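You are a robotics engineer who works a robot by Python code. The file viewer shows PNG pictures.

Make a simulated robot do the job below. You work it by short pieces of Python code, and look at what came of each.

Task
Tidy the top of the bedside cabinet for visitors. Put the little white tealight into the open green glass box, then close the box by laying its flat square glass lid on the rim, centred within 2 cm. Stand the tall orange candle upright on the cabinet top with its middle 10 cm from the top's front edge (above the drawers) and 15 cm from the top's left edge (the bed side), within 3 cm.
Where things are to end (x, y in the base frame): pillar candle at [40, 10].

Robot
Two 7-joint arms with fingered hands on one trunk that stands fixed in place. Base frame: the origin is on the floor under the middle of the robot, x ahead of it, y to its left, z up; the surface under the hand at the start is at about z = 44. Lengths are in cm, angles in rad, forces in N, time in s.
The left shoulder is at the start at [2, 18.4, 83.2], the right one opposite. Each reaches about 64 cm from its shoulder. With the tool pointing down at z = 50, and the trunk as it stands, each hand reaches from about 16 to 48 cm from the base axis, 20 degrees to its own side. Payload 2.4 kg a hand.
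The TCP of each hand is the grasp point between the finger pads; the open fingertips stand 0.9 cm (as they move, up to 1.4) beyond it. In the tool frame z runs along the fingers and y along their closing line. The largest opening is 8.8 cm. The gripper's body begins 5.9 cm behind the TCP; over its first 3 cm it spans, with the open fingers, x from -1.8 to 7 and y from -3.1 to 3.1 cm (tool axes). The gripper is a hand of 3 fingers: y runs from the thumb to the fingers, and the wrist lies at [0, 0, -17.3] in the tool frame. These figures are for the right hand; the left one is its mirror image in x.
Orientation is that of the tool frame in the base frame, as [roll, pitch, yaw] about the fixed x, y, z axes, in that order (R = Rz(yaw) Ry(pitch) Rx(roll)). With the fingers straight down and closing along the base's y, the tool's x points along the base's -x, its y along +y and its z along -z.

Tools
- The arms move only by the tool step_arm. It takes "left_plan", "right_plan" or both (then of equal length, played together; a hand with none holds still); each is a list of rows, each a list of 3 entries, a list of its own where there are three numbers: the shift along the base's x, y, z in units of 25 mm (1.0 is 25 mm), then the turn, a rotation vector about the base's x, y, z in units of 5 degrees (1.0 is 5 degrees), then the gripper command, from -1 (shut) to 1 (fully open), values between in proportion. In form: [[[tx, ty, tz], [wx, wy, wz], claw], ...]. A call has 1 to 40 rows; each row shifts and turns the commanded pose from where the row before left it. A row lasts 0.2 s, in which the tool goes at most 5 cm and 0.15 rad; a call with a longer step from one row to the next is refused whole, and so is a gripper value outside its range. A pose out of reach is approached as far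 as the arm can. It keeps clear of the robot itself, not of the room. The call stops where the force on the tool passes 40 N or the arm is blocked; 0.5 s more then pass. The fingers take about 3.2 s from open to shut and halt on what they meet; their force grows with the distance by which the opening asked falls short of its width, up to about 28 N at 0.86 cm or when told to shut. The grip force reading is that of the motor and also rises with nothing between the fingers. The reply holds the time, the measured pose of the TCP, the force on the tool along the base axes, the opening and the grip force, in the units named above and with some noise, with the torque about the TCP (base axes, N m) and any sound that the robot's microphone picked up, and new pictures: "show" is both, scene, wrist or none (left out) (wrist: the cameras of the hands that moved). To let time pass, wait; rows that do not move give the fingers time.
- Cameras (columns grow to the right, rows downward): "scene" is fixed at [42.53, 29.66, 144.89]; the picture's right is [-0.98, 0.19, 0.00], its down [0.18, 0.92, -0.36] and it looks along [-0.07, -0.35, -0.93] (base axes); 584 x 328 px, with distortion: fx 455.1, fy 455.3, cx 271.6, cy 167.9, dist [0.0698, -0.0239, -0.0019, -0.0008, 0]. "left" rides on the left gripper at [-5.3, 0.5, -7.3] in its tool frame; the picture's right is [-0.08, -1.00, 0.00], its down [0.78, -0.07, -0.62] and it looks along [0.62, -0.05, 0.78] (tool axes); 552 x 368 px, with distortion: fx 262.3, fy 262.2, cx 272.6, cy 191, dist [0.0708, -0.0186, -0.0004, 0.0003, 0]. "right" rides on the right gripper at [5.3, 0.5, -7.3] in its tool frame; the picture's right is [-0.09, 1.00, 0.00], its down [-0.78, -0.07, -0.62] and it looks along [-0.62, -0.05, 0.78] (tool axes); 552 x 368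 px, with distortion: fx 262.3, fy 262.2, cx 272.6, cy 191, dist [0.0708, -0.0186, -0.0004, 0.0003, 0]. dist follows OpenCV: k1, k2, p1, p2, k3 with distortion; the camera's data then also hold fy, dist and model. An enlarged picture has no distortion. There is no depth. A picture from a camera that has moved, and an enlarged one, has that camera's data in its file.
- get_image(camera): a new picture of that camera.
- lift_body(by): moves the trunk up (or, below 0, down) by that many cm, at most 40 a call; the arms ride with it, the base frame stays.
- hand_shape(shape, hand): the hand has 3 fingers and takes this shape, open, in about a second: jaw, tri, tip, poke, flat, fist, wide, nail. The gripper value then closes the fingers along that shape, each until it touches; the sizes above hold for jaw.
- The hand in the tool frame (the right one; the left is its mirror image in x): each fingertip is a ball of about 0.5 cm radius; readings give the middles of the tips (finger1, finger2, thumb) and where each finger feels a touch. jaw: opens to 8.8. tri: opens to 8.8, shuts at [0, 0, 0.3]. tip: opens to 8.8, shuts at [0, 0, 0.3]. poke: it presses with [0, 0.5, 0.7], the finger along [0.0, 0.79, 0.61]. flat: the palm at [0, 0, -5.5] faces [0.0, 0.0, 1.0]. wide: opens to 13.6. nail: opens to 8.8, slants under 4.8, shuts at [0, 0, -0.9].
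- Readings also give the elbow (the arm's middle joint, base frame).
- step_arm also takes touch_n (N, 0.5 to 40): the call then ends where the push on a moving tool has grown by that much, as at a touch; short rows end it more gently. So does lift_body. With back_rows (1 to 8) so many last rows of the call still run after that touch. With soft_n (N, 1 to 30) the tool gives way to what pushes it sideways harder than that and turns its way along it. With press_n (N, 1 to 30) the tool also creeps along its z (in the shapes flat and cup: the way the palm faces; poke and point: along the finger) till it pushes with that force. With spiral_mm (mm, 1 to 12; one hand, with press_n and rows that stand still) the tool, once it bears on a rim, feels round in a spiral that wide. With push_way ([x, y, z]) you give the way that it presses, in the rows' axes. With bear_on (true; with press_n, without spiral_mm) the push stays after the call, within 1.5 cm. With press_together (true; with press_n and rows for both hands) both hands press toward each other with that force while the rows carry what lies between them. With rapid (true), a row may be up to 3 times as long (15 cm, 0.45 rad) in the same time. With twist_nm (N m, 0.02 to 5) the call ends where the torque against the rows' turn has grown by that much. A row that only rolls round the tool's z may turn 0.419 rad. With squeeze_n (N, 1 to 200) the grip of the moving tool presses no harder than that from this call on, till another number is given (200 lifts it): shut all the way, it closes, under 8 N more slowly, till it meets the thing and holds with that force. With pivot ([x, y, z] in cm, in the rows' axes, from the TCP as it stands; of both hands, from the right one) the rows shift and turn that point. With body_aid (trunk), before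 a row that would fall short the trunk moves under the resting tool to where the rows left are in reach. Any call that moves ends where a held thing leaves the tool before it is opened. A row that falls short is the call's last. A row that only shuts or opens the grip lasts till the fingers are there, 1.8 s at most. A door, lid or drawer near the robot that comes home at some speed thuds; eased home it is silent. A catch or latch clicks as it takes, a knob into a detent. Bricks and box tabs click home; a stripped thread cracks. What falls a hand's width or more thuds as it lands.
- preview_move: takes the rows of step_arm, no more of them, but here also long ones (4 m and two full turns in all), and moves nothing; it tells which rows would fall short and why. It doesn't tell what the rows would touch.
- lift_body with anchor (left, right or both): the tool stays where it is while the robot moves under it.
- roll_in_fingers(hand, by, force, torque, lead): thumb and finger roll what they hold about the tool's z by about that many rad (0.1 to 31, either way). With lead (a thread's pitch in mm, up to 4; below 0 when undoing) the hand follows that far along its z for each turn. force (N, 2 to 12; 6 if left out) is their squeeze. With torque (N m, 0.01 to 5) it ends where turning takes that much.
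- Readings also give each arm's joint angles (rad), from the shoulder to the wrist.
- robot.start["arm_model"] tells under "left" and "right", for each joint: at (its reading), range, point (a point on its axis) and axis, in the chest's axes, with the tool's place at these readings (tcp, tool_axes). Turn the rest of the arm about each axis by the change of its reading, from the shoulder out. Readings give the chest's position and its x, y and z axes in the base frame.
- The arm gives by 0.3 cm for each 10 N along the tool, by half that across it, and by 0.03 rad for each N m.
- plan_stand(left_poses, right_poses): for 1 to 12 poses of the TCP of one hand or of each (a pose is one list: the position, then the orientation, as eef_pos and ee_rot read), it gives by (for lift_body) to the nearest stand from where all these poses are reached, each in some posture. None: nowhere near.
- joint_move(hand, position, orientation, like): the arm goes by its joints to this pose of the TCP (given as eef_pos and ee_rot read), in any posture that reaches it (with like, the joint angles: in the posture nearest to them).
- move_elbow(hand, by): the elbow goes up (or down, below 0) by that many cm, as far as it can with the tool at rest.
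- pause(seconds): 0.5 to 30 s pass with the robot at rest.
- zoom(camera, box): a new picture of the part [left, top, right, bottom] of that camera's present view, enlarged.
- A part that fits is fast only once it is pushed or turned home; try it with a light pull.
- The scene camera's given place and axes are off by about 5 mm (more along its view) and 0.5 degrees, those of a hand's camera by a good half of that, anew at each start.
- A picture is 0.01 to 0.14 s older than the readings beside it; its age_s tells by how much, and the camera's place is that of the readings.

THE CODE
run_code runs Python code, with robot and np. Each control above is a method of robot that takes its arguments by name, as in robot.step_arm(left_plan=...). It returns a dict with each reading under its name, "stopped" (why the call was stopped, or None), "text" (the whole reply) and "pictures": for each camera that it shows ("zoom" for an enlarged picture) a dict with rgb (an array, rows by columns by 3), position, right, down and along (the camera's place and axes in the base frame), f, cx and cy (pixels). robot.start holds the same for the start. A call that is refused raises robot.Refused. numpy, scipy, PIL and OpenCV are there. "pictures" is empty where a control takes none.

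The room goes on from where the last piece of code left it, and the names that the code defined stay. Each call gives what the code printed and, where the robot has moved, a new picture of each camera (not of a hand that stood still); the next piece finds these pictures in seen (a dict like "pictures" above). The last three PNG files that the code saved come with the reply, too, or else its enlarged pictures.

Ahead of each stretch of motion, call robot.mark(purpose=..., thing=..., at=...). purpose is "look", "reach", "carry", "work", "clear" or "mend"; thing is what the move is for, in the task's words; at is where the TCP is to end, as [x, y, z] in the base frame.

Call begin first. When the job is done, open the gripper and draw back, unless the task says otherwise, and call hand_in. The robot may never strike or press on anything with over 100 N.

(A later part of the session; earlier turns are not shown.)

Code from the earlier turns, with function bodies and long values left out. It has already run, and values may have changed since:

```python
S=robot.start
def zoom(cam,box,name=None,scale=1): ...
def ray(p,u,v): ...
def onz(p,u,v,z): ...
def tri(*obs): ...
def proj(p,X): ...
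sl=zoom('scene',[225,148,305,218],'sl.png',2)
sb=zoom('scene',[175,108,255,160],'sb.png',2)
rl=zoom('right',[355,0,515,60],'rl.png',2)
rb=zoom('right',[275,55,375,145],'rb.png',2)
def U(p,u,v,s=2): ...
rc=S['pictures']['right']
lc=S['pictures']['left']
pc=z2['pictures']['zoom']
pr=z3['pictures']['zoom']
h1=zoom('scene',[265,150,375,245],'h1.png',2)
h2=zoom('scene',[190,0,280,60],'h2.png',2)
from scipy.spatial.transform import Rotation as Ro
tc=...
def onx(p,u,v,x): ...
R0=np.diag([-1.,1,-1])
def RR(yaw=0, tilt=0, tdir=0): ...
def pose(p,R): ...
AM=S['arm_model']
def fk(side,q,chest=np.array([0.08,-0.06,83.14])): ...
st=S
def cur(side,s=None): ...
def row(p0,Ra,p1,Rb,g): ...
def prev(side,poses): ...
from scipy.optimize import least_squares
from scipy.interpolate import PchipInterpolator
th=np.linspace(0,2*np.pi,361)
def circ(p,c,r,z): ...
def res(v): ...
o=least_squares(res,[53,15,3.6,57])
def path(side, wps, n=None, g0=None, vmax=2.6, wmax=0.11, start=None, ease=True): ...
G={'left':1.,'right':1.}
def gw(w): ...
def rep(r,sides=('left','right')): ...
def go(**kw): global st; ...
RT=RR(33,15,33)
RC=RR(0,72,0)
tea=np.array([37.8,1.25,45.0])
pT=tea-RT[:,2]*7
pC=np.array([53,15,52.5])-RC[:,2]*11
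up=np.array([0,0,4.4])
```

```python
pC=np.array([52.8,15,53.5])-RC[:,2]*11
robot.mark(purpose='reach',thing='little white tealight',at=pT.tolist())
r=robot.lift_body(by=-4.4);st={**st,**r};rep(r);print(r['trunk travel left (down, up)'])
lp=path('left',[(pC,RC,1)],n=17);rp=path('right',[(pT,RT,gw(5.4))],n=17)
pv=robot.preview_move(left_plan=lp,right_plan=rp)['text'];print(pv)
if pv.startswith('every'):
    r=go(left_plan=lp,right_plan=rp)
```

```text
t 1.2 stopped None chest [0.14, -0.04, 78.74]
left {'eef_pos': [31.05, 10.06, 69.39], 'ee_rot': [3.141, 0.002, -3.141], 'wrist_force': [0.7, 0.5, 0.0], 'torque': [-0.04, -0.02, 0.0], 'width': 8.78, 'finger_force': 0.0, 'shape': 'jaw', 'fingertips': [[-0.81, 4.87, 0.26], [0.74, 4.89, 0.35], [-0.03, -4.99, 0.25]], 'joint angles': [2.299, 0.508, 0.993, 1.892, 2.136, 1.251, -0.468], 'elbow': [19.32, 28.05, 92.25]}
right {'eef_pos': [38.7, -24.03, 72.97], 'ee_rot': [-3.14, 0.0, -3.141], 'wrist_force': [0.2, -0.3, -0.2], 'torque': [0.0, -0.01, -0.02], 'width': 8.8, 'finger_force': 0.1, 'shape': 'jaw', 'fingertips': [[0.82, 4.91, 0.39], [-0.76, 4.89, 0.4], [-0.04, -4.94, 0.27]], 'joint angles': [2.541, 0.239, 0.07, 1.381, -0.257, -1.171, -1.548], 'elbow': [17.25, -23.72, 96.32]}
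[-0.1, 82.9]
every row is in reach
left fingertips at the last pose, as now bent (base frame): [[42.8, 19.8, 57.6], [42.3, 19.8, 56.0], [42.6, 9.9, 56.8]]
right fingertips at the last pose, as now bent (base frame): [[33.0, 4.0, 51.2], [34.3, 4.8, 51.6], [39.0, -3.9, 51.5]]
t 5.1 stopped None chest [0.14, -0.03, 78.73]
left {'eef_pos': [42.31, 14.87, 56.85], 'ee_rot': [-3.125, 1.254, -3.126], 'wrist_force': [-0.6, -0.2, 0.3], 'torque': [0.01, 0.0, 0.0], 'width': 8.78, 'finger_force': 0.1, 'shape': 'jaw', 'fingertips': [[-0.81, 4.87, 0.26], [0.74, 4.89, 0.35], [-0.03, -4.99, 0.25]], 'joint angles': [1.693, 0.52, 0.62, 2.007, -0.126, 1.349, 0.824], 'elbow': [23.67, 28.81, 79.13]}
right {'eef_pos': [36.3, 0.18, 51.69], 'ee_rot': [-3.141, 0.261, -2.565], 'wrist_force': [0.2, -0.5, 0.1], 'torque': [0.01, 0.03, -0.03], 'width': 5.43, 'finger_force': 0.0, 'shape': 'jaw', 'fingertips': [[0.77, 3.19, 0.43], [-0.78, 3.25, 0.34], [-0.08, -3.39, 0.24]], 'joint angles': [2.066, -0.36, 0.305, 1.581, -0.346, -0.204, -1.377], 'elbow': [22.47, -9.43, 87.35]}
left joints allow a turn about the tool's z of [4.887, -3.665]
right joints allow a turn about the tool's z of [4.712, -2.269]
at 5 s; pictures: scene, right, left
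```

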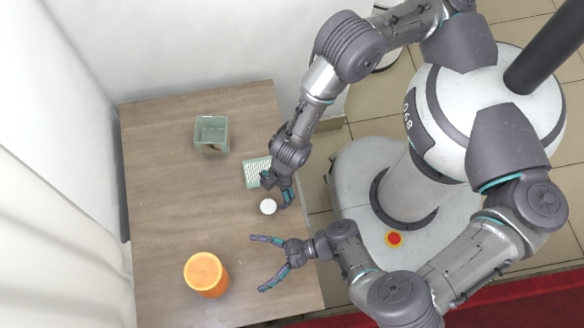

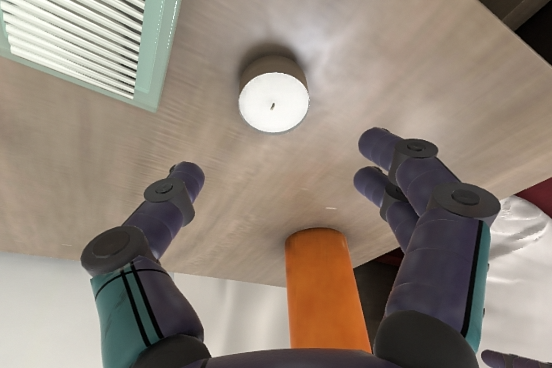

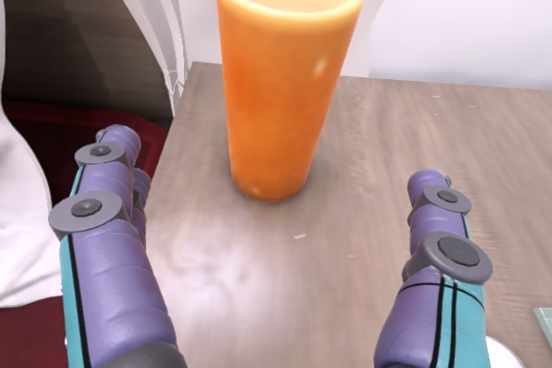

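```python
r1=seen['right'];l1=seen['left'];s1=seen['scene']
t1=zoom('right',[215,40,335,145],'t1.png',2)
t2=zoom('right',[0,0,200,130],'t2.png',2)
print('finger',onx(tc,377,144,.8),onx(tc,417,146,1.4),onx(tc,466,197,1.5))
print('thumb',onx(tc,187,179,0),onx(tc,163,188,.6),onx(tc,111,245,.7))
print('wick',tri(U(sl,613,541),(r1,273,105)),tri(U(rl,907,9),(r1,273,105)))
print('lid corner',tri(U(sl,417,381),(r1,157,112)),tri(U(rl,498,300),(r1,157,112)))
print('marks',tri((pc,415,133),(r1,331,208),(l1,300,236)))
```

```text
finger [0.8  3.56 0.53] [ 1.4   4.12 -0.8 ] [ 1.5   4.08 -3.1 ]
thumb [ 0.   -3.07  0.45] [ 0.6  -3.3  -0.83] [ 0.7  -3.73 -3.11]
wick (array([37.8 ,  1.2 , 45.03]), [0.1, 0.1]) (array([37.59,  1.18, 45.22]), [0.01, 0.01])
lid corner (array([41.86, -4.17, 44.15]), [0.07, 0.07]) (array([41.59, -4.21, 44.5 ]), [0.01, 0.01])
marks (array([46.03, 11.93, 43.89]), [0.38, 0.18, 0.46])
at 5 s; pictures: t1.png, t2.png
```

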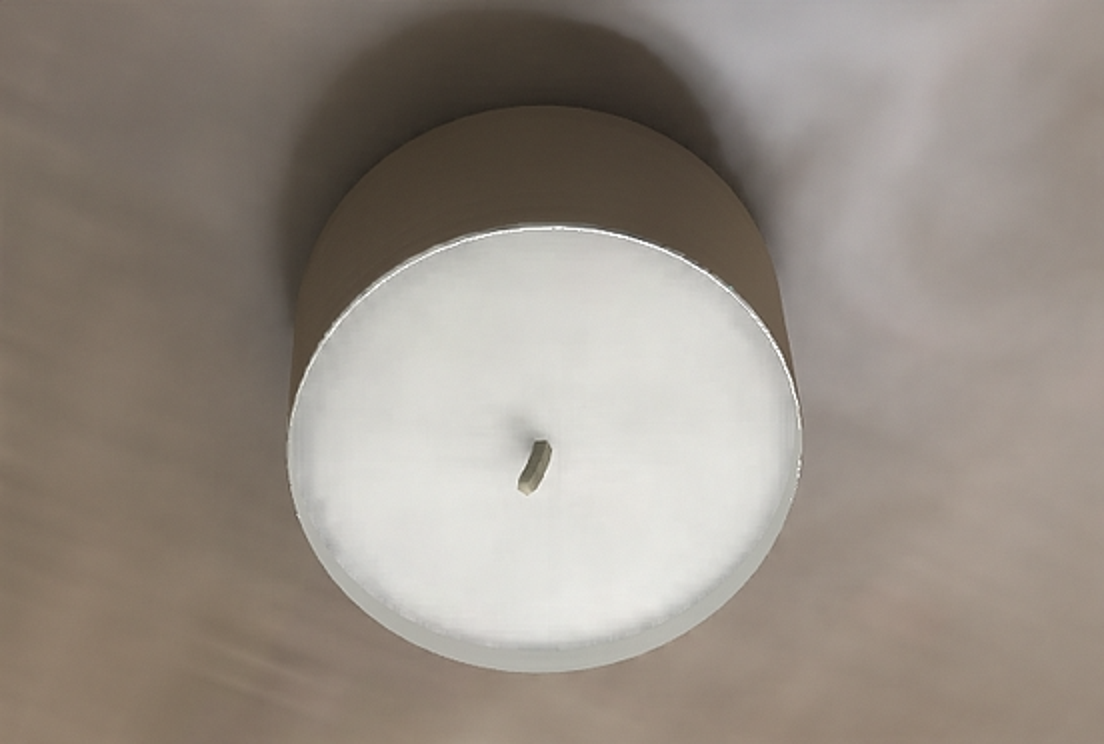

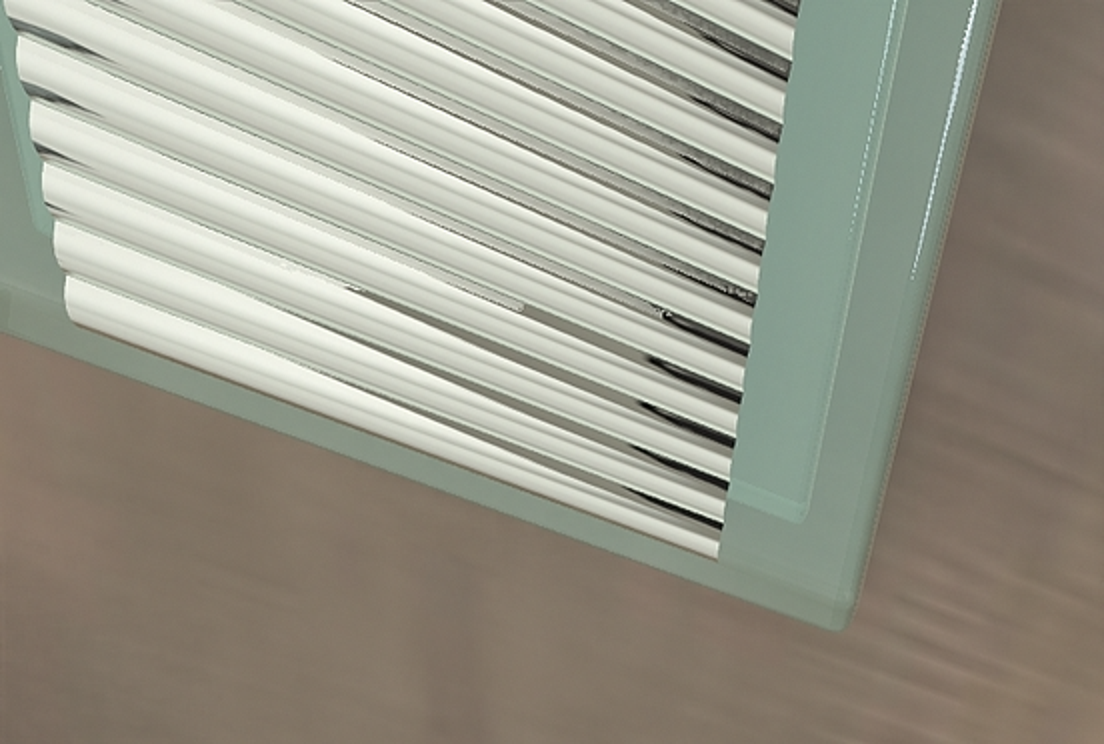

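```python
def ext(p,c,r,z,s=2):
    T=(circ(p,c,r,z)+.5)*s-.5;return np.array([T[:,0].min(),T[:,0].max(),T[:,1].min(),T[:,1].max()])
for zt in (44.8,45.0,45.2,45.4):
    o=least_squares(lambda v:np.r_[ext(t1,v[:2],v[2],zt)-[286,803,222,672],ext(t1,v[:2],v[2],v[3])[2]-105],[37.8,1.2,1.9,43.4]);print(zt,o.x,o.fun)
o=least_squares(lambda v:ext(sl,v[:2],v[2],45.1)-[536,692,469,620],[37.8,1.2,1.9]);print(o.x,o.fun)
for z in (43.4,43.7,44,44.3): print(z,[onz(*U(t2,*uv),z) for uv in [(846,631),(853,600),(0,335),(1003,0),(803,521)]])
print(tri(U(t2,803,521),U(sl,435,361)),tri(U(t2,719,558),U(sl,423,329)),tri(U(t2,70,320),U(sl,390,154)))
```

```text
44.8 [37.95  1.46  2.01 43.15] [-1.7   1.71  1.8  -2.24  0.  ]
45.0 [37.83  1.39  1.98 43.38] [-1.7   1.71  1.8  -2.24 -0.  ]
45.2 [37.7   1.31  1.95 43.6 ] [-1.7   1.71  1.8  -2.24  0.  ]
45.4 [37.58  1.24  1.92 43.83] [-1.7   1.71  1.8  -2.24  0.  ]
[37.86  1.22  1.9 ] [-0.15  0.15  0.15 -0.15]
43.4 [array([42.63, -4.34, 43.4 ]), array([42.18, -4.34, 43.4 ]), array([ 42.78, -11.62,  43.4 ]), array([35.9 , -4.26, 43.4 ]), array([41.43, -4.95, 43.4 ])]
43.7 [array([42.36, -4.31, 43.7 ]), array([41.93, -4.31, 43.7 ]), array([ 42.51, -11.44,  43.7 ]), array([35.78, -4.24, 43.7 ]), array([41.19, -4.91, 43.7 ])]
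44 [array([42.1 , -4.29, 44.  ]), array([41.67, -4.29, 44.  ]), array([ 42.24, -11.26,  44.  ]), array([35.65, -4.22, 44.  ]), array([40.95, -4.87, 44.  ])]
44.3 [array([41.83, -4.26, 44.3 ]), array([41.41, -4.26, 44.3 ]), array([ 41.97, -11.08,  44.3 ]), array([35.53, -4.19, 44.3 ]), array([40.71, -4.84, 44.3 ])]
(array([41.33, -4.85, 43.48]), [0.09, 0.09]) (array([41.48, -5.43, 44.3 ]), [0.06, 0.06]) (array([ 41.46, -10.31,  44.36]), [0.18, 0.18])
at 5 s; pictures: none, as the robot has not moved
```

```python
gT=np.array([37.75,1.32,44.5])-0.3*RT[:,2]
robot.mark(purpose='reach',thing='little white tealight',at=gT.tolist())
rp=path('right',[(gT,RT,gw(5.4))],n=7)
print(robot.preview_move(right_plan=rp)['text'])
r=go(right_plan=rp+[[[0,0,0],[0,0,0],-1]],squeeze_n=8)
```

```text
every row is in reach
right fingertips at the last pose, as now bent (base frame): [[35.3, 3.7, 44.3], [36.6, 4.5, 44.7], [39.5, -1.4, 44.6]]
t 8.8 stopped None chest [0.12, -0.03, 78.74]
right {'eef_pos': [37.72, 1.56, 45.18], 'ee_rot': [3.135, 0.26, -2.564], 'wrist_force': [-1.4, 2.2, 5.4], 'torque': [0.14, 0.14, -0.03], 'width': 3.34, 'finger_force': 8.2, 'shape': 'jaw', 'fingertips': [[0.79, 2.58, 0.36], [-0.74, 2.1, 0.37], [0.03, -2.04, 0.2]], 'touch': [[1.13, 2.68, 0.87], [-0.61, 1.82, 0.23], [0.11, -1.64, 0.25]], 'joint angles': [1.752, -0.41, 0.202, 1.272, -0.37, -0.223, -1.375], 'elbow': [23.86, -8.41, 80.24]}
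right joints allow a turn about the tool's z of [4.363, -2.269]
at 9 s; pictures: scene, right
```

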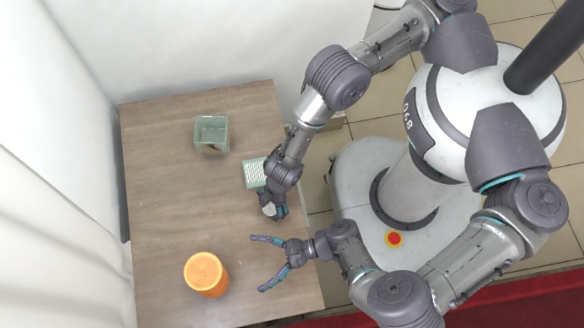

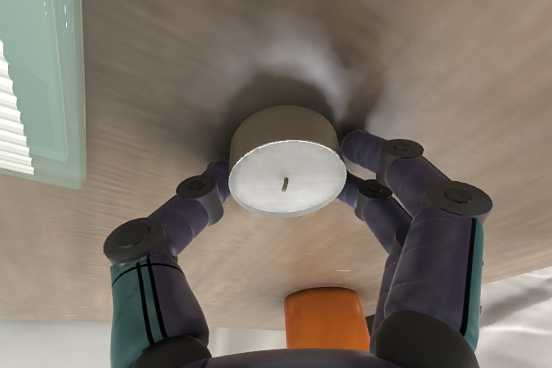

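```python
r2=seen['right']
t3=zoom('right',[170,85,430,235],'t3.png',2)
t4=zoom('scene',[235,175,305,235],'t4.png',2)
p,R=cur('right')
print(R.T@(np.array(r2['position'])-p))
for rad in (1.85,1.9,1.95):
    o=least_squares(lambda v:np.r_[ext(r2,v[:2],rad,v[2],1)-[229,347,140,217],ext(r2,v[:2],rad,v[3],1)[2]-105],[37.8,1.2,45.3,43.8]);print(rad,o.x,o.fun,R.T@(o.x[:3]-p))
```

```text
[ 5.54  0.49 -7.32]
1.85 [36.87  1.63 45.72 44.19] [-0.67  0.66  0.9  -1.29  0.  ] [ 0.51  0.53 -0.69]
1.9 [37.01  1.73 45.58 44.01] [-0.67  0.66  0.9  -1.29  0.  ] [ 0.38  0.53 -0.51]
1.95 [37.16  1.83 45.44 43.83] [-0.67  0.66  0.9  -1.29  0.  ] [ 0.24  0.53 -0.33]
at 9 s; pictures: t3.png, t4.png
```

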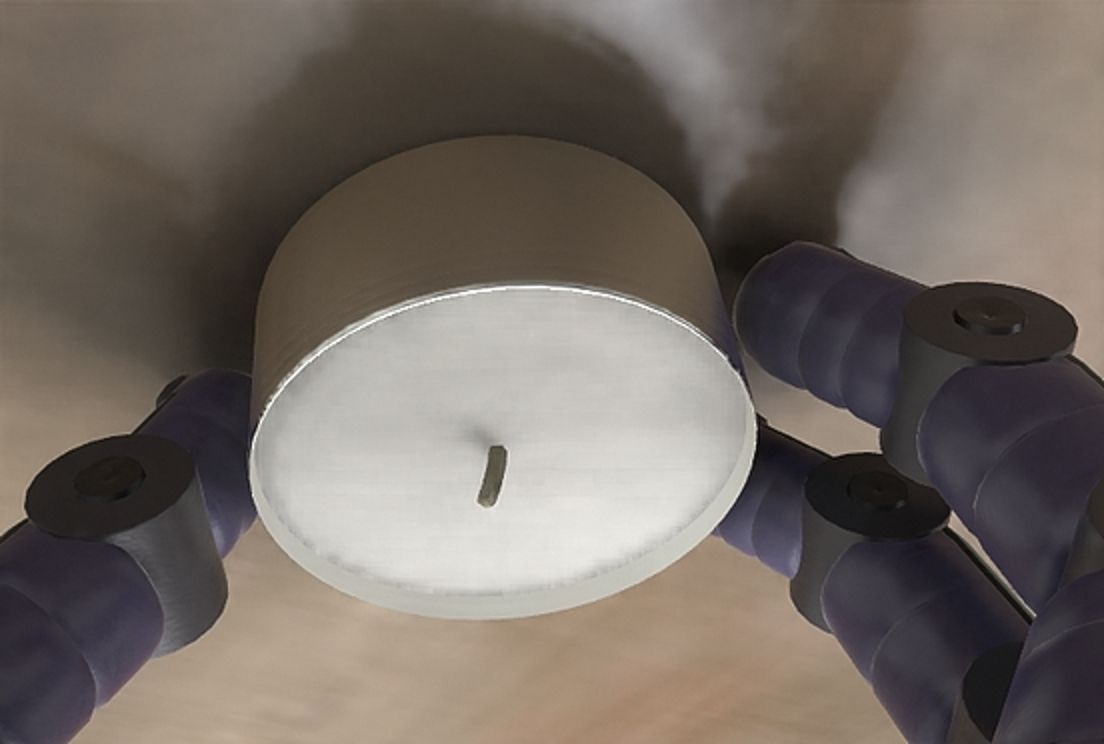

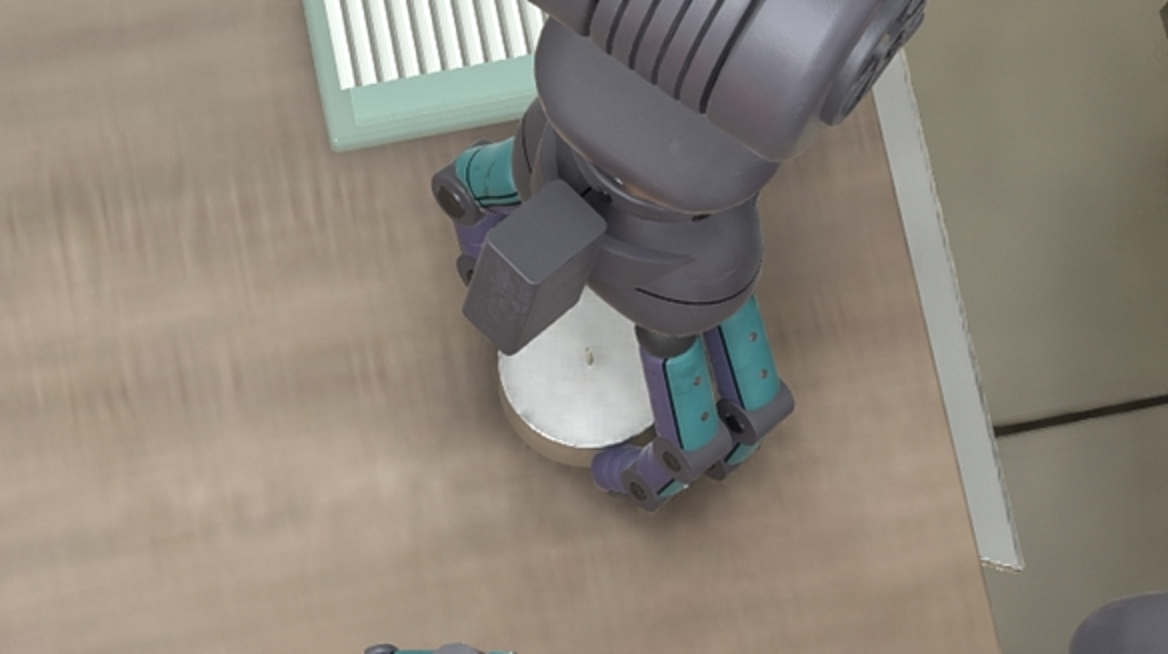

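```python
hB=np.array([47.2,-18.2,57.0])
robot.mark(purpose='carry',thing='little white tealight',at=hB.tolist())
rp=path('right',[([37.8,1.0,50],RT,-1),([41.5,-7,56.3],RT,-1),(hB,RT,-1)])
pv=robot.preview_move(right_plan=rp)['text'];print(len(rp),pv)
if pv.startswith('every'): r=go(right_plan=rp)
```

```text
15 every row is in reach
right fingertips at the last pose, as now bent (base frame): [[45.1, -16.6, 56.2], [46.7, -16.2, 56.5], [48.3, -20.1, 56.5]]
t 12.3 stopped None chest [0.15, -0.04, 78.73]
right {'eef_pos': [47.1, -18.51, 56.55], 'ee_rot': [-3.138, 0.265, -2.567], 'wrist_force': [0.8, 0.3, 0.2], 'torque': [-0.01, 0.0, 0.0], 'width': 3.11, 'finger_force': 8.1, 'shape': 'jaw', 'fingertips': [[0.81, 2.41, 0.31], [-0.78, 2.06, 0.37], [0.0, -2.07, 0.31]], 'touch': [[0.62, 2.05, 0.23], [-0.61, 1.74, 0.4], [0.14, -1.73, 0.32]], 'joint angles': [1.93, 0.297, 0.405, 1.126, -0.496, -0.682, -1.958], 'elbow': [24.6, -24.61, 84.86]}
right joints allow a turn about the tool's z of [5.76, -1.222]
at 12 s; pictures: scene, right
```

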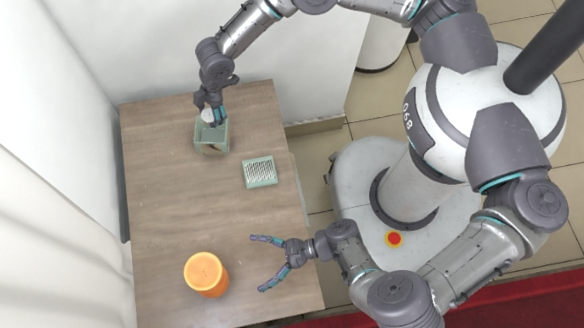

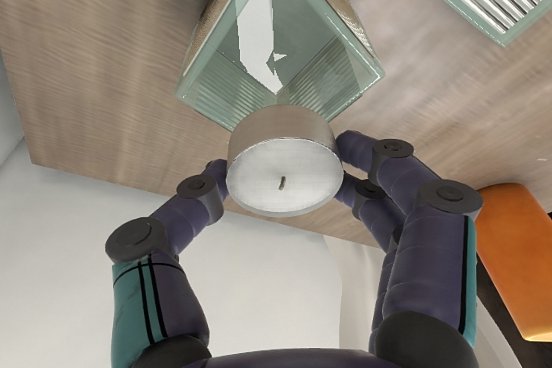

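```python
r3=seen['right'];st3=dict(st)
b1=zoom('right',[160,0,400,160],'b1.png',2)
b2=zoom('scene',[170,95,260,160],'b2.png',2)
b3=zoom('scene',[230,222,320,298],'b3.png',2)
```

```text
at 12 s; pictures: b1.png, b2.png, b3.png
```

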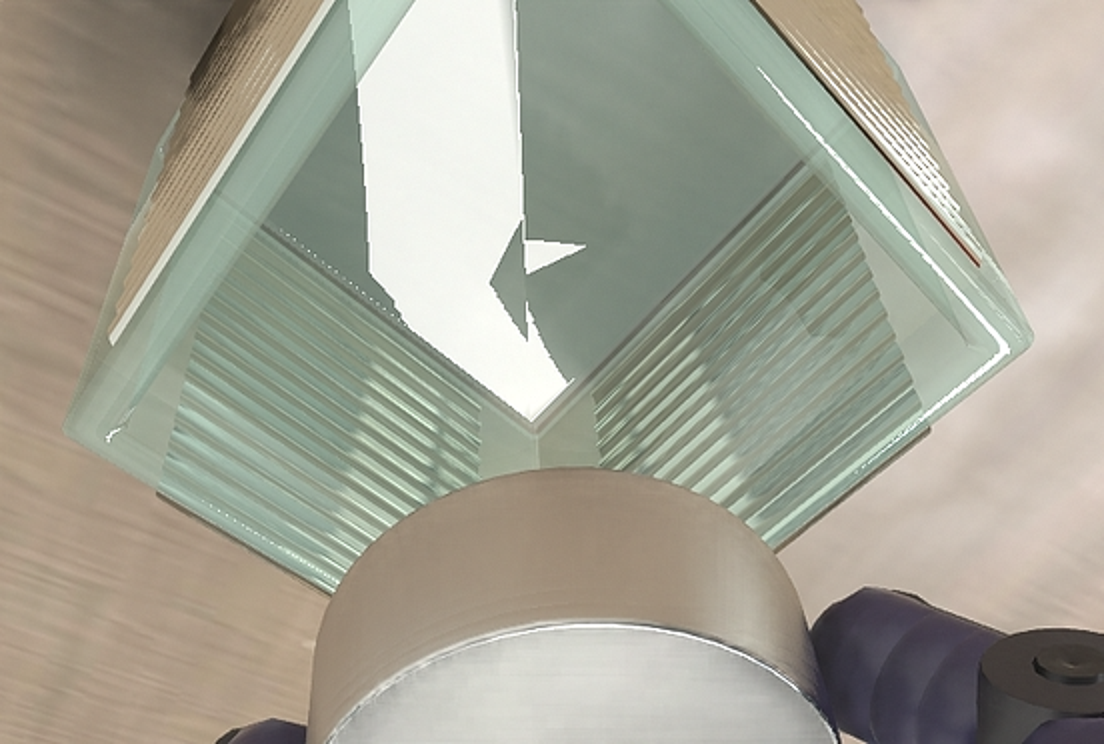

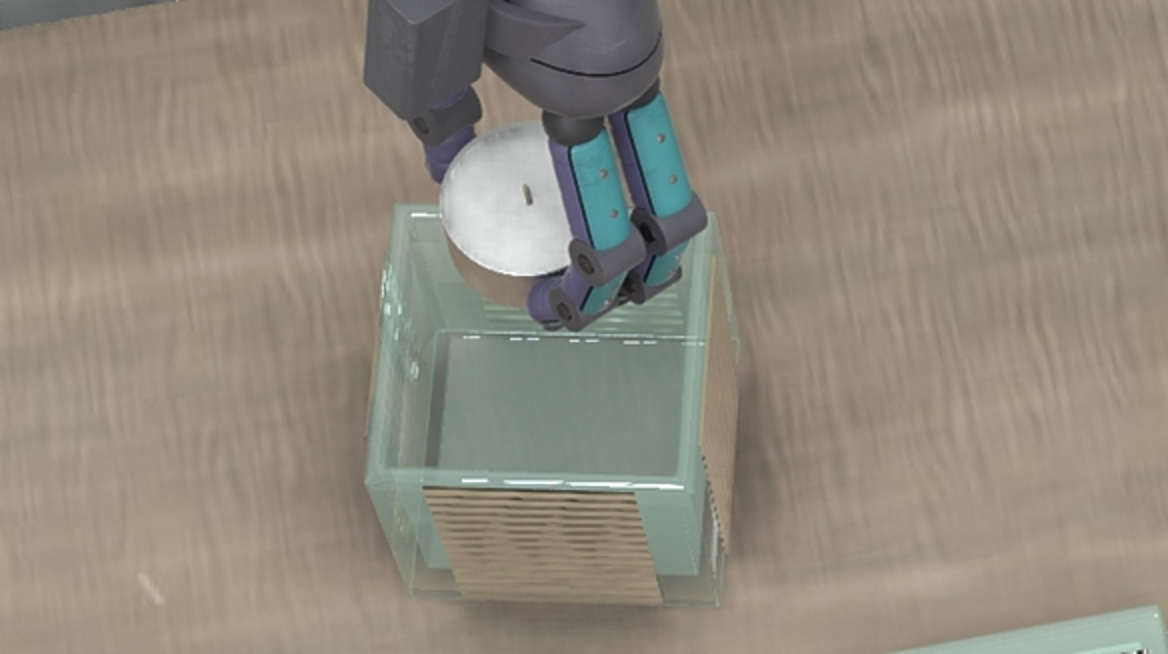

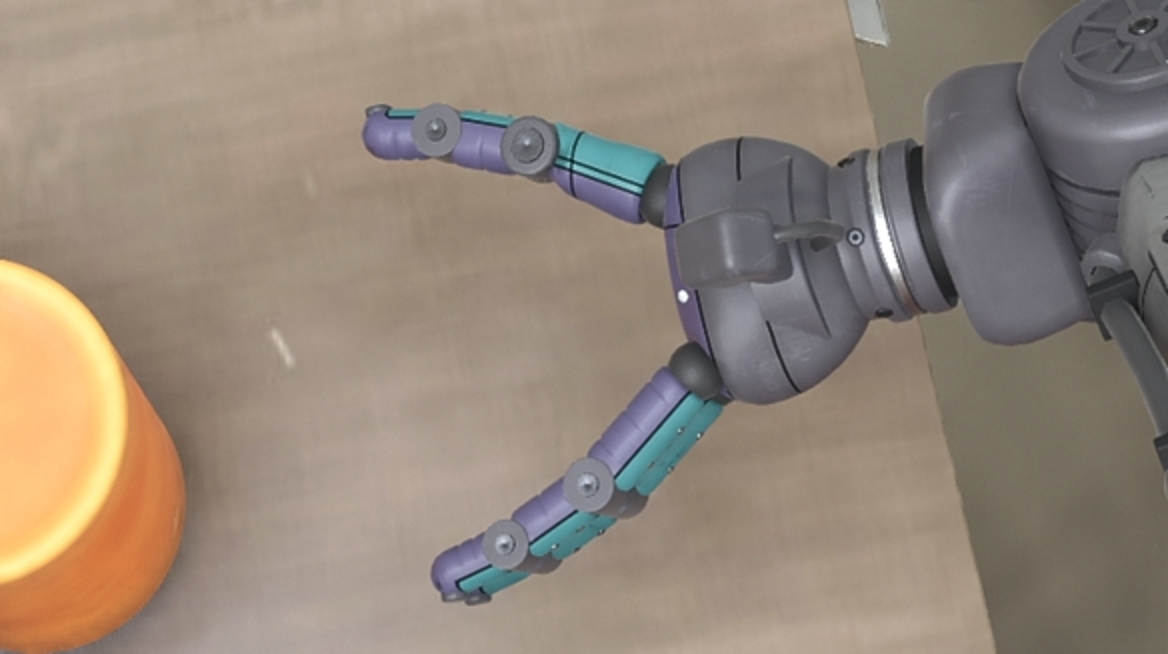

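```python
def adj(p,v):
    A=np.array([p['right'],p['down'],p['along']],float).T
    B=A@Ro.from_rotvec(np.radians(v[3:6])).as_matrix()
    q={k:x for k,x in p.items() if k!='rgb'};q['position']=np.array(p['position'])+A@v[:3];q['right'],q['down'],q['along']=B.T;return q
def W(p,e,t): return np.array(p)+Ro.from_euler('xyz',e).as_matrix()@np.array(t)
L0=([30.96,10.05,73.76],[3.141,.002,-3.141]);L1=([42.31,14.87,56.85],[-3.125,1.254,-3.126])
Q0=([38.69,-24.12,77.28],[-3.14,0,-3.141]);Q1=([36.3,.18,51.69],[-3.141,.261,-2.565]);Q2=([37.72,1.56,45.18],[3.135,.26,-2.564]);Q3=([47.1,-18.51,56.55],[-3.138,.265,-2.567])
for Q,c in [(Q0,rc),(Q1,r1),(Q2,r2),(Q3,r3),(Q3,b1),(L0,lc),(L1,l1)]: print(Ro.from_euler('xyz',Q[1]).as_matrix().T@(np.array(c['position'])-Q[0]))
known=[('s',U(b3,387,136),W(*L1,[-.03,-4.99,.25])),('s',U(b3,456,573),W(*L1,[-.81,4.87,.26])),
('s',U(h1,579,572),W(*L0,[-.81,4.87,.26])),('s',U(h1,642,560),W(*L0,[.74,4.89,.35])),
('s',U(h2,585,559),W(*Q0,[-.76,4.89,.35])),('s',U(h2,678,543),W(*Q0,[.82,4.91,.35])),
('s',U(b2,447,163),W(*Q3,[0,-2.07,.31])),('s',U(b2,550,302),W(*Q3,[-.78,2.06,.37])),('s',U(t4,615,470),W(*Q2,[-.74,2.1,.37])),
('r',U(rc,860,281),W(*Q0,[.8,4.91,.35])),('r',U(rc,283,362),W(*Q0,[0,-4.96,.27])),
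('r',(r1,377,144),W(*Q1,[.78,3.22,.36])),('r',(r1,187,179),W(*Q1,[0,-3.37,.27])),('r',(r1,368,181),W(*Q1,[-.78,3.22,.36]))]
def sq(c,h,a,z,i,j): return np.r_[c+Ro.from_euler('z',a,degrees=True).as_matrix()[:2,:2]@np.array([i*h[0],j*h[1]]),z]
boxobs=[('s',U(sb,348,93),1,-1,1),('s',U(sb,311,440),1,1,1),('s',U(sb,725,452),-1,1,1),('s',U(sb,748,102),-1,-1,1),('s',U(sb,368,585),1,1,0),('s',U(sb,754,596),-1,1,0),
('r',U(rb,277,638),1,-1,1),('r',U(rb,690,692),1,1,1),('r',U(rb,836,250),-1,1,1),('r',U(rb,332,71),-1,-1,0),('r',U(rb,735,125),-1,1,0),('r',U(rb,257,482),1,-1,0),
('r',U(b1,59,436),1,-1,1),('r',U(b1,1038,343),-1,1,1)]
free=[[('s',U(sl,612,537)),('r',U(t1,541,447)),('r',U(rl,904,7))],[('s',U(t4,588,349)),('r',U(t3,498,452))],[('s',U(b2,526,187)),('r',(r3,283.5,179))],
[('s',U(sl,423,329)),('r',U(t2,719,558))],[('s',U(sl,435,361)),('r',U(t2,803,521))],[('s',U(sl,416,378)),('r',U(t2,848,633)),('r',U(rl,498,300))],[('s',U(sl,367,120)),('r',U(rl,103,337))],[('s',U(b3,282,348)),('r',(r1,331,208))]]
def resid(v):
    C={'s':v[:6],'r':v[6:12]};out=list(v[:6]/[.5,.5,.8,.5,.5,.5])+list(v[6:12]/.3)
    def e(c,ob,X,s):
        o,d=ray(adj(ob[0],C[c]),ob[1],ob[2]);w=X-o;return list((w-d*(w@d))/s)
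    for c,ob,X in known: out+=e(c,ob,X,.12)
    for c,ob,i,j,k in boxobs: out+=e(c,ob,sq(v[12:14],v[14:16],v[16],v[17] if k else 44.0,i,j),.1)
    for n,F in enumerate(free):
        for c,ob in F: out+=e(c,ob,v[18+3*n:21+3*n],.1)
    out.append((v[-1]-44)/.05)
    return out
v0=np.r_[np.zeros(12),47.5,-17.8,3.65,3.65,-12,50.7,np.concatenate([tri(*[ob for c,ob in F])[0] for F in free])]
o=least_squares(resid,v0);V=o.x
print(V[:6],V[6:12],'box',V[12:18]);print(V[18:].reshape(-1,3));print(np.linalg.norm(o.fun[12:-1].reshape(-1,3),axis=1))
CS,CR=V[:6],V[6:12]
p,R=cur('right')
def toolcam(c):
    c=dict(c);c['position']=R.T@(c['position']-p)
    for k in('right','down','along'): c[k]=R.T@c[k]
    return c
tcc=toolcam(adj(r3,CR))
print('f1',onx(tcc,392,147,1.38),onx(tcc,451,193,1.48),'f2',onx(tcc,367,186,-.2),'th',onx(tcc,196,185,.58),onx(tcc,134,234,.72))
print([onz(*U(adj(b1,CR),*uv),V[17]) for uv in [(59,436),(1038,343),(135,418),(975,345)]])
```

```text
[ 5.39  0.55 -7.5 ]
[ 5.31  0.54 -7.38]
[ 5.54  0.49 -7.32]
[ 5.34  0.56 -7.31]
[ 5.34  0.56 -7.31]
[-5.23  0.31 -7.44]
[-5.37  0.42 -7.55]
[ 0.21 -0.14 -0.55  0.19 -0.    0.39] [-0.39  0.12  0.02  0.03  0.22  0.19] box [ 47.31 -18.25   3.71   3.57 -12.86  50.6 ]
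[[ 37.62   0.79  45.58]
 [ 37.16   1.26  45.56]
 [ 46.68 -18.76  57.04]
 [ 41.23  -5.65  44.93]
 [ 41.08  -5.08  44.14]
 [ 41.64  -4.47  44.82]
 [ 41.65 -11.62  44.62]
 [ 46.13  11.84  43.99]]
[0.45 0.44 0.46 0.58 0.44 0.22 0.84 0.16 0.97 0.52 0.77 0.44 0.46 0.24
 0.56 0.38 0.66 0.5  0.28 0.53 0.06 0.37 0.52 0.53 0.78 0.31 0.69 0.69
 0.71 0.59 0.15 0.78 0.78 0.93 0.93 0.18 0.18 0.26 0.26 0.09 0.21 0.16
 0.18 0.18 0.19 0.34]
f1 [ 1.38  3.16 -0.84] [ 1.48  3.53 -3.04] f2 [-0.2   2.79 -0.51] th [ 0.58 -2.61 -0.83] [ 0.72 -3.62 -2.88]
[array([ 50.16, -22.62,  50.6 ]), array([ 44.53, -14.01,  50.6 ]), array([ 49.58, -21.95,  50.6 ]), array([ 44.85, -14.57,  50.6 ])]
at 12 s; pictures: none, as the robot has not moved
```

```python
dB=np.array([47.75,-18.5,49.6])
robot.mark(purpose='carry',thing='little white tealight',at=dB.tolist())
rp=path('right',[([47.7,-18.5,52.5],RT,-1),(dB,RT,-1)],n=9,start=(cur('right')[0],RT))
r=go(right_plan=rp,touch_n=2.5)
b4=zoom('scene',[170,95,260,160],'b4.png',2)
```

```text
t 15.6 stopped None chest [0.15, -0.04, 78.73]
right {'eef_pos': [47.79, -18.38, 49.7], 'ee_rot': [-3.137, 0.266, -2.568], 'wrist_force': [1.0, 0.4, 0.7], 'torque': [0.03, 0.03, -0.04], 'width': 3.11, 'finger_force': 7.7, 'shape': 'jaw', 'fingertips': [[0.81, 2.41, 0.31], [-0.78, 2.06, 0.37], [0.0, -2.07, 0.31]], 'touch': [[1.25, 3.75, -1.36], [-0.61, 1.77, 0.35], [0.12, -1.73, 0.31]], 'joint angles': [1.669, 0.257, 0.452, 0.892, -0.482, -0.644, -2.028], 'elbow': [25.72, -23.57, 78.75]}
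right joints allow a turn about the tool's z of [5.76, -1.047]
at 16 s; pictures: scene, right, b4.png
```

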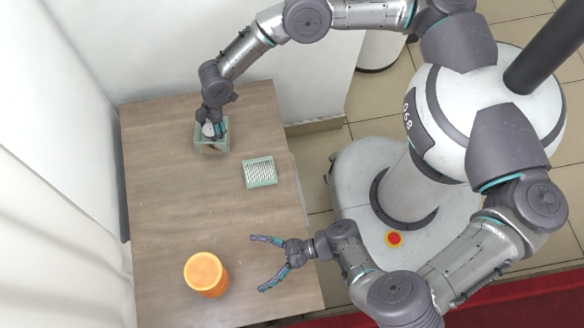

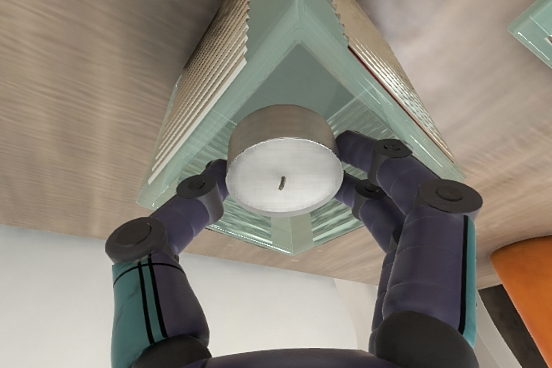

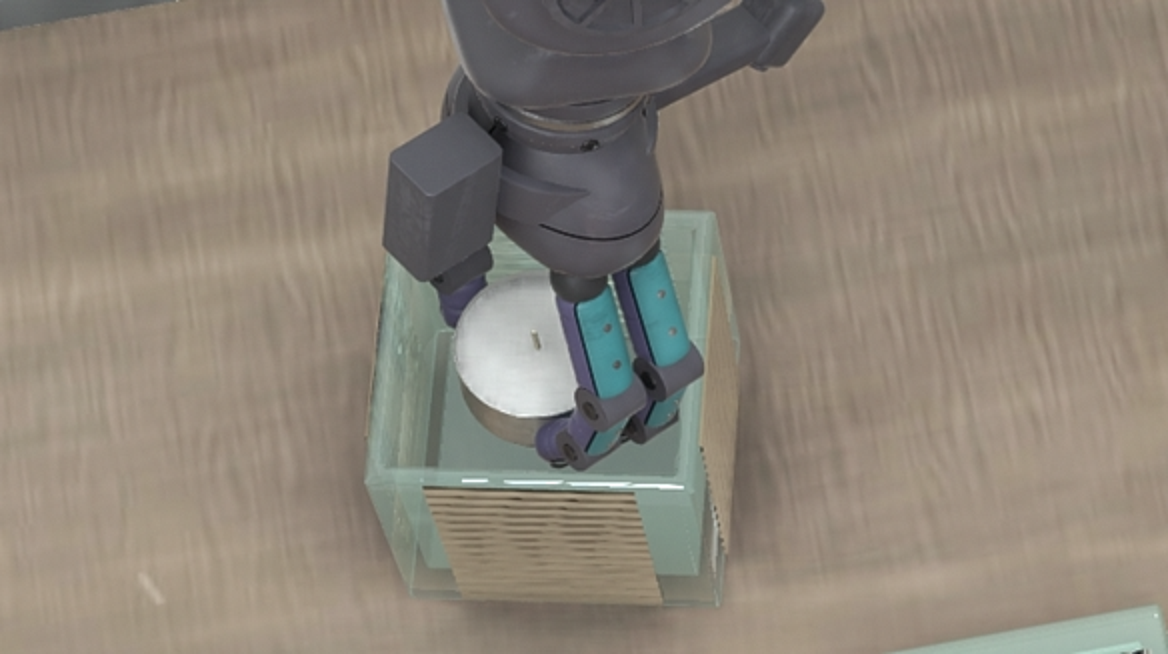

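```python
robot.mark(purpose='clear',thing='little white tealight',at=[47.85,-18.45,49.75])
g=gw(4.0)
r=go(right_plan=[[[0.03,-0.03,0.02],[0,0,0],g],[[0,0,0],[0,0,0],g],[[0,0,0],[0,0,0],g]])
print(r['text'])
b4=zoom('scene',[170,95,260,160],'b4.png',2)
```

```text
t 16.6 stopped None chest [0.15, -0.04, 78.73]
right {'eef_pos': [47.81, -18.55, 49.82], 'ee_rot': [-3.139, 0.265, -2.568], 'wrist_force': [0.1, -0.1, -0.6], 'mean force': [0.12, -0.39, 0.22], 'torque': [-0.06, 0.01, 0.01], 'width': 3.82, 'finger_force': 0.0, 'shape': 'jaw', 'fingertips': [[0.8, 2.72, 0.33], [-0.84, 2.39, 0.42], [-0.05, -2.31, 0.27]], 'touch': [[1.25, 3.89, -1.3], None, [0.54, -3.25, -1.07]], 'joint angles': [1.665, 0.257, 0.456, 0.88, -0.482, -0.653, -2.035], 'elbow': [25.62, -23.66, 78.91]}
right joints allow a turn about the tool's z of [5.76, -1.047]
clock: 16.6
left_eef_pos: [42.32, 14.88, 56.87]
left_ee_rot: [-3.126, 1.254, -3.128]
left_wrist_force: [-0.5, -0.1, -0.2]
left_mean force: [0.1, -0.3, 0.18]
left_torque: [0.01, 0.02, 0.01]
left_width: 8.78
left_finger_force: 0.1
left_shape: jaw
left_fingertips: [[-0.81, 4.87, 0.26], [0.74, 4.89, 0.35], [-0.03, -4.99, 0.25]]
left_joint angles: [1.695, 0.522, 0.62, 2.007, -0.124, 1.349, 0.824]
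left_elbow: [23.67, 28.81, 79.13]
right_eef_pos: [47.81, -18.55, 49.82]
right_ee_rot: [-3.139, 0.265, -2.568]
right_wrist_force: [0.1, -0.1, -0.6]
right_mean force: [0.12, -0.39, 0.22]
right_torque: [-0.06, 0.01, 0.01]
right_width: 3.82
right_finger_force: 0.0
right_shape: jaw
right_fingertips: [[0.8, 2.72, 0.33], [-0.84, 2.39, 0.42], [-0.05, -2.31, 0.27]]
right_touch: [[1.25, 3.89, -1.3], -, [0.54, -3.25, -1.07]]
right_joint angles: [1.665, 0.257, 0.456, 0.88, -0.482, -0.653, -2.035]
right_elbow: [25.62, -23.66, 78.91]
right joints allow a turn about the tool's z of: [5.76, -1.047]
trunk travel left (down, up): [-0.1, 82.9]
chest position: [0.15, -0.04, 78.73]
chest axes: [[1.0, 0.0, -0.0003], [0.0, 1.0, 0.0], [0.0003, 0.0, 1.0]]
at 17 s; pictures: scene, right, b4.png
```

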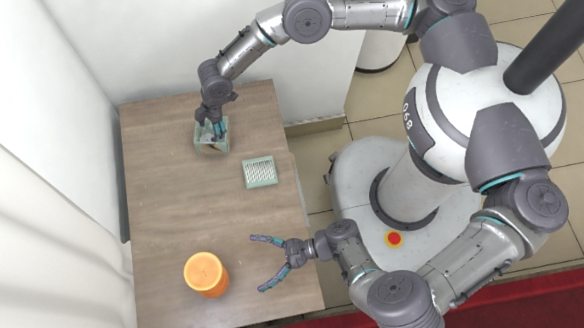

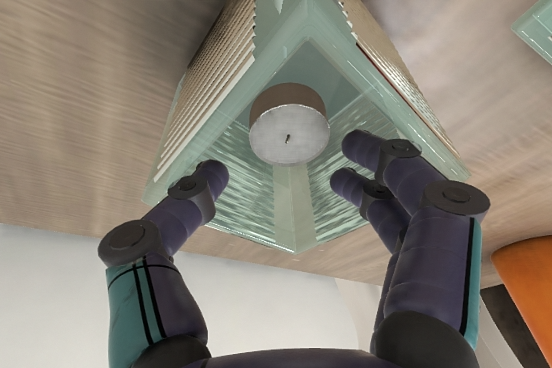

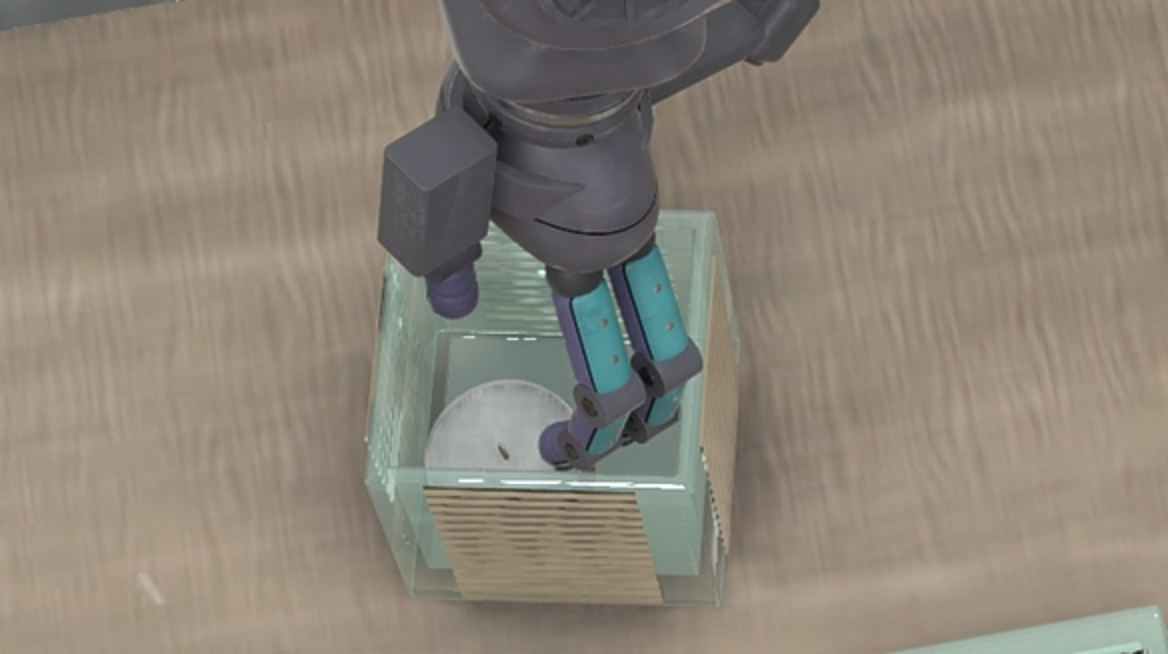

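```python
sla=adj(sl,CS)
c=np.array([onz(*U(sla,*uv),z) for uv,z in [((367,120),44.8),((417,381),44.4),((706,327),44.4),((651,67),44.8)]]);print(c,c.mean(0))
print([onz(*U(adj(t2,CR),*uv),44.8) for uv in [(848,633),(0,335),(1003,0)]])
lidc=c.mean(0)[:2]
lyaw=np.degrees(np.arctan2(*(c[0]+c[1]-c[2]-c[3])[[1,0]]));lyaw2=np.degrees(np.arctan2(*(c[1]+c[2]-c[0]-c[3])[[1,0]]))-90;print(lyaw,lyaw2)
ly=(lyaw+lyaw2)/2
for t in (2,3,4,5): print(t,prev('right',[([47.3,-18.3,51.2],RR(-12.9,t,-12.9))])['text'][:90])
RL=RR(ly,4,ly)
hL=np.r_[lidc+[-0.6,0],50.5]
p,R=cur('right')
rp=path('right',[(p+[0,0,3.2],R,G['right']),([43.5,-13.5,55.5],RR(18,10,18),0.55),(hL,RL,1)],n=15)
pv=robot.preview_move(right_plan=rp)['text'];print(len(rp),pv)
print(np.c_[p+2.5*np.cumsum([x[0] for x in rp],0),[x[2] for x in rp]])
robot.mark(purpose='reach',thing='flat square glass lid',at=hL.tolist())
if pv.startswith('every'): r=go(right_plan=rp)
```

```text
[[ 41.63 -11.54  44.8 ]
 [ 41.61  -4.53  44.4 ]
 [ 34.25  -4.51  44.4 ]
 [ 34.25 -11.56  44.8 ]] [37.94 -8.03 44.6 ]
[array([41.66, -4.45, 44.8 ]), array([ 41.76, -11.03,  44.8 ]), array([35.58, -4.41, 44.8 ])]
0.009153603849932154 0.09783190747852188
2 every row is in reach
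right fingertips at the last pose, as now bent (base frame): [[47.2,
3 every row is in reach
right fingertips at the last pose, as now bent (base frame): [[47.2,
4 every row is in reach
right fingertips at the last pose, as now bent (base frame): [[47.2,
5 every row is in reach
right fingertips at the last pose, as now bent (base frame): [[47.2,
15 every row is in reach
right fingertips at the last pose, as now bent (base frame): [[36.6, -5.3, 50.2], [38.2, -5.6, 50.2], [37.4, -10.4, 50.2]]
[[ 47.81 -18.55  50.51  -0.09]
 [ 47.81 -18.55  51.55  -0.09]
 [ 47.81 -18.55  52.65  -0.09]
 [ 47.7  -18.41  53.48  -0.01]
 [ 46.99 -17.54  54.26   0.13]
 [ 45.77 -16.07  54.95   0.28]
 [ 44.36 -14.43  55.4    0.44]
 [ 43.14 -13.14  55.48   0.58]
 [ 42.04 -12.05  55.2    0.66]
 [ 40.97 -11.04  54.61   0.74]
 [ 39.96 -10.15  53.79   0.81]
 [ 39.06  -9.38  52.84   0.88]
 [ 38.3   -8.77  51.89   0.93]
 [ 37.72  -8.32  51.07   0.97]
 [ 37.34  -8.03  50.5    1.  ]]
t 20.1 stopped None chest [0.14, -0.03, 78.73]
right {'eef_pos': [37.44, -8.04, 50.31], 'ee_rot': [-3.141, 0.067, -3.137], 'wrist_force': [-0.3, -0.6, 0.1], 'torque': [0.0, 0.03, -0.02], 'width': 8.8, 'finger_force': 0.1, 'shape': 'jaw', 'fingertips': [[0.77, 5.02, 0.37], [-0.85, 5.0, 0.35], [-0.05, -5.06, 0.34]], 'joint angles': [1.984, -0.202, 0.192, 1.487, -0.271, -0.436, -1.075], 'elbow': [24.55, -13.27, 85.75]}
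right joints allow a turn about the tool's z of [4.538, -2.443]
at 20 s; pictures: scene, right
```

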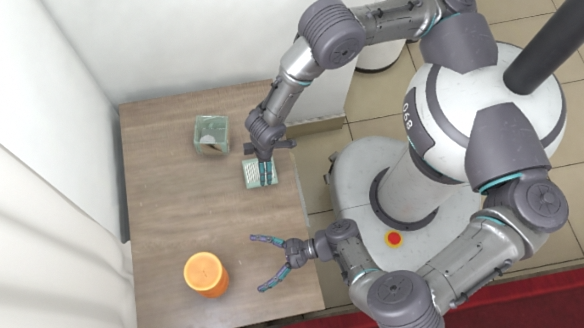

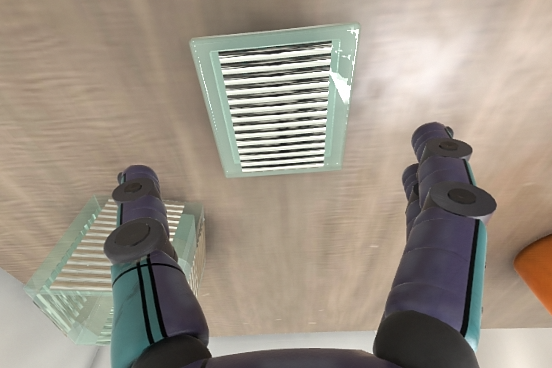

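```python
r4=seen['right']
d1=zoom('right',[170,12,380,188],'d1.png',2)
d2=zoom('right',[180,25,250,75],'d2.png',2)
sb2=zoom('scene',[175,108,255,160],'sb2.png',2)
```

```text
at 20 s; pictures: d1.png, d2.png, sb2.png
```

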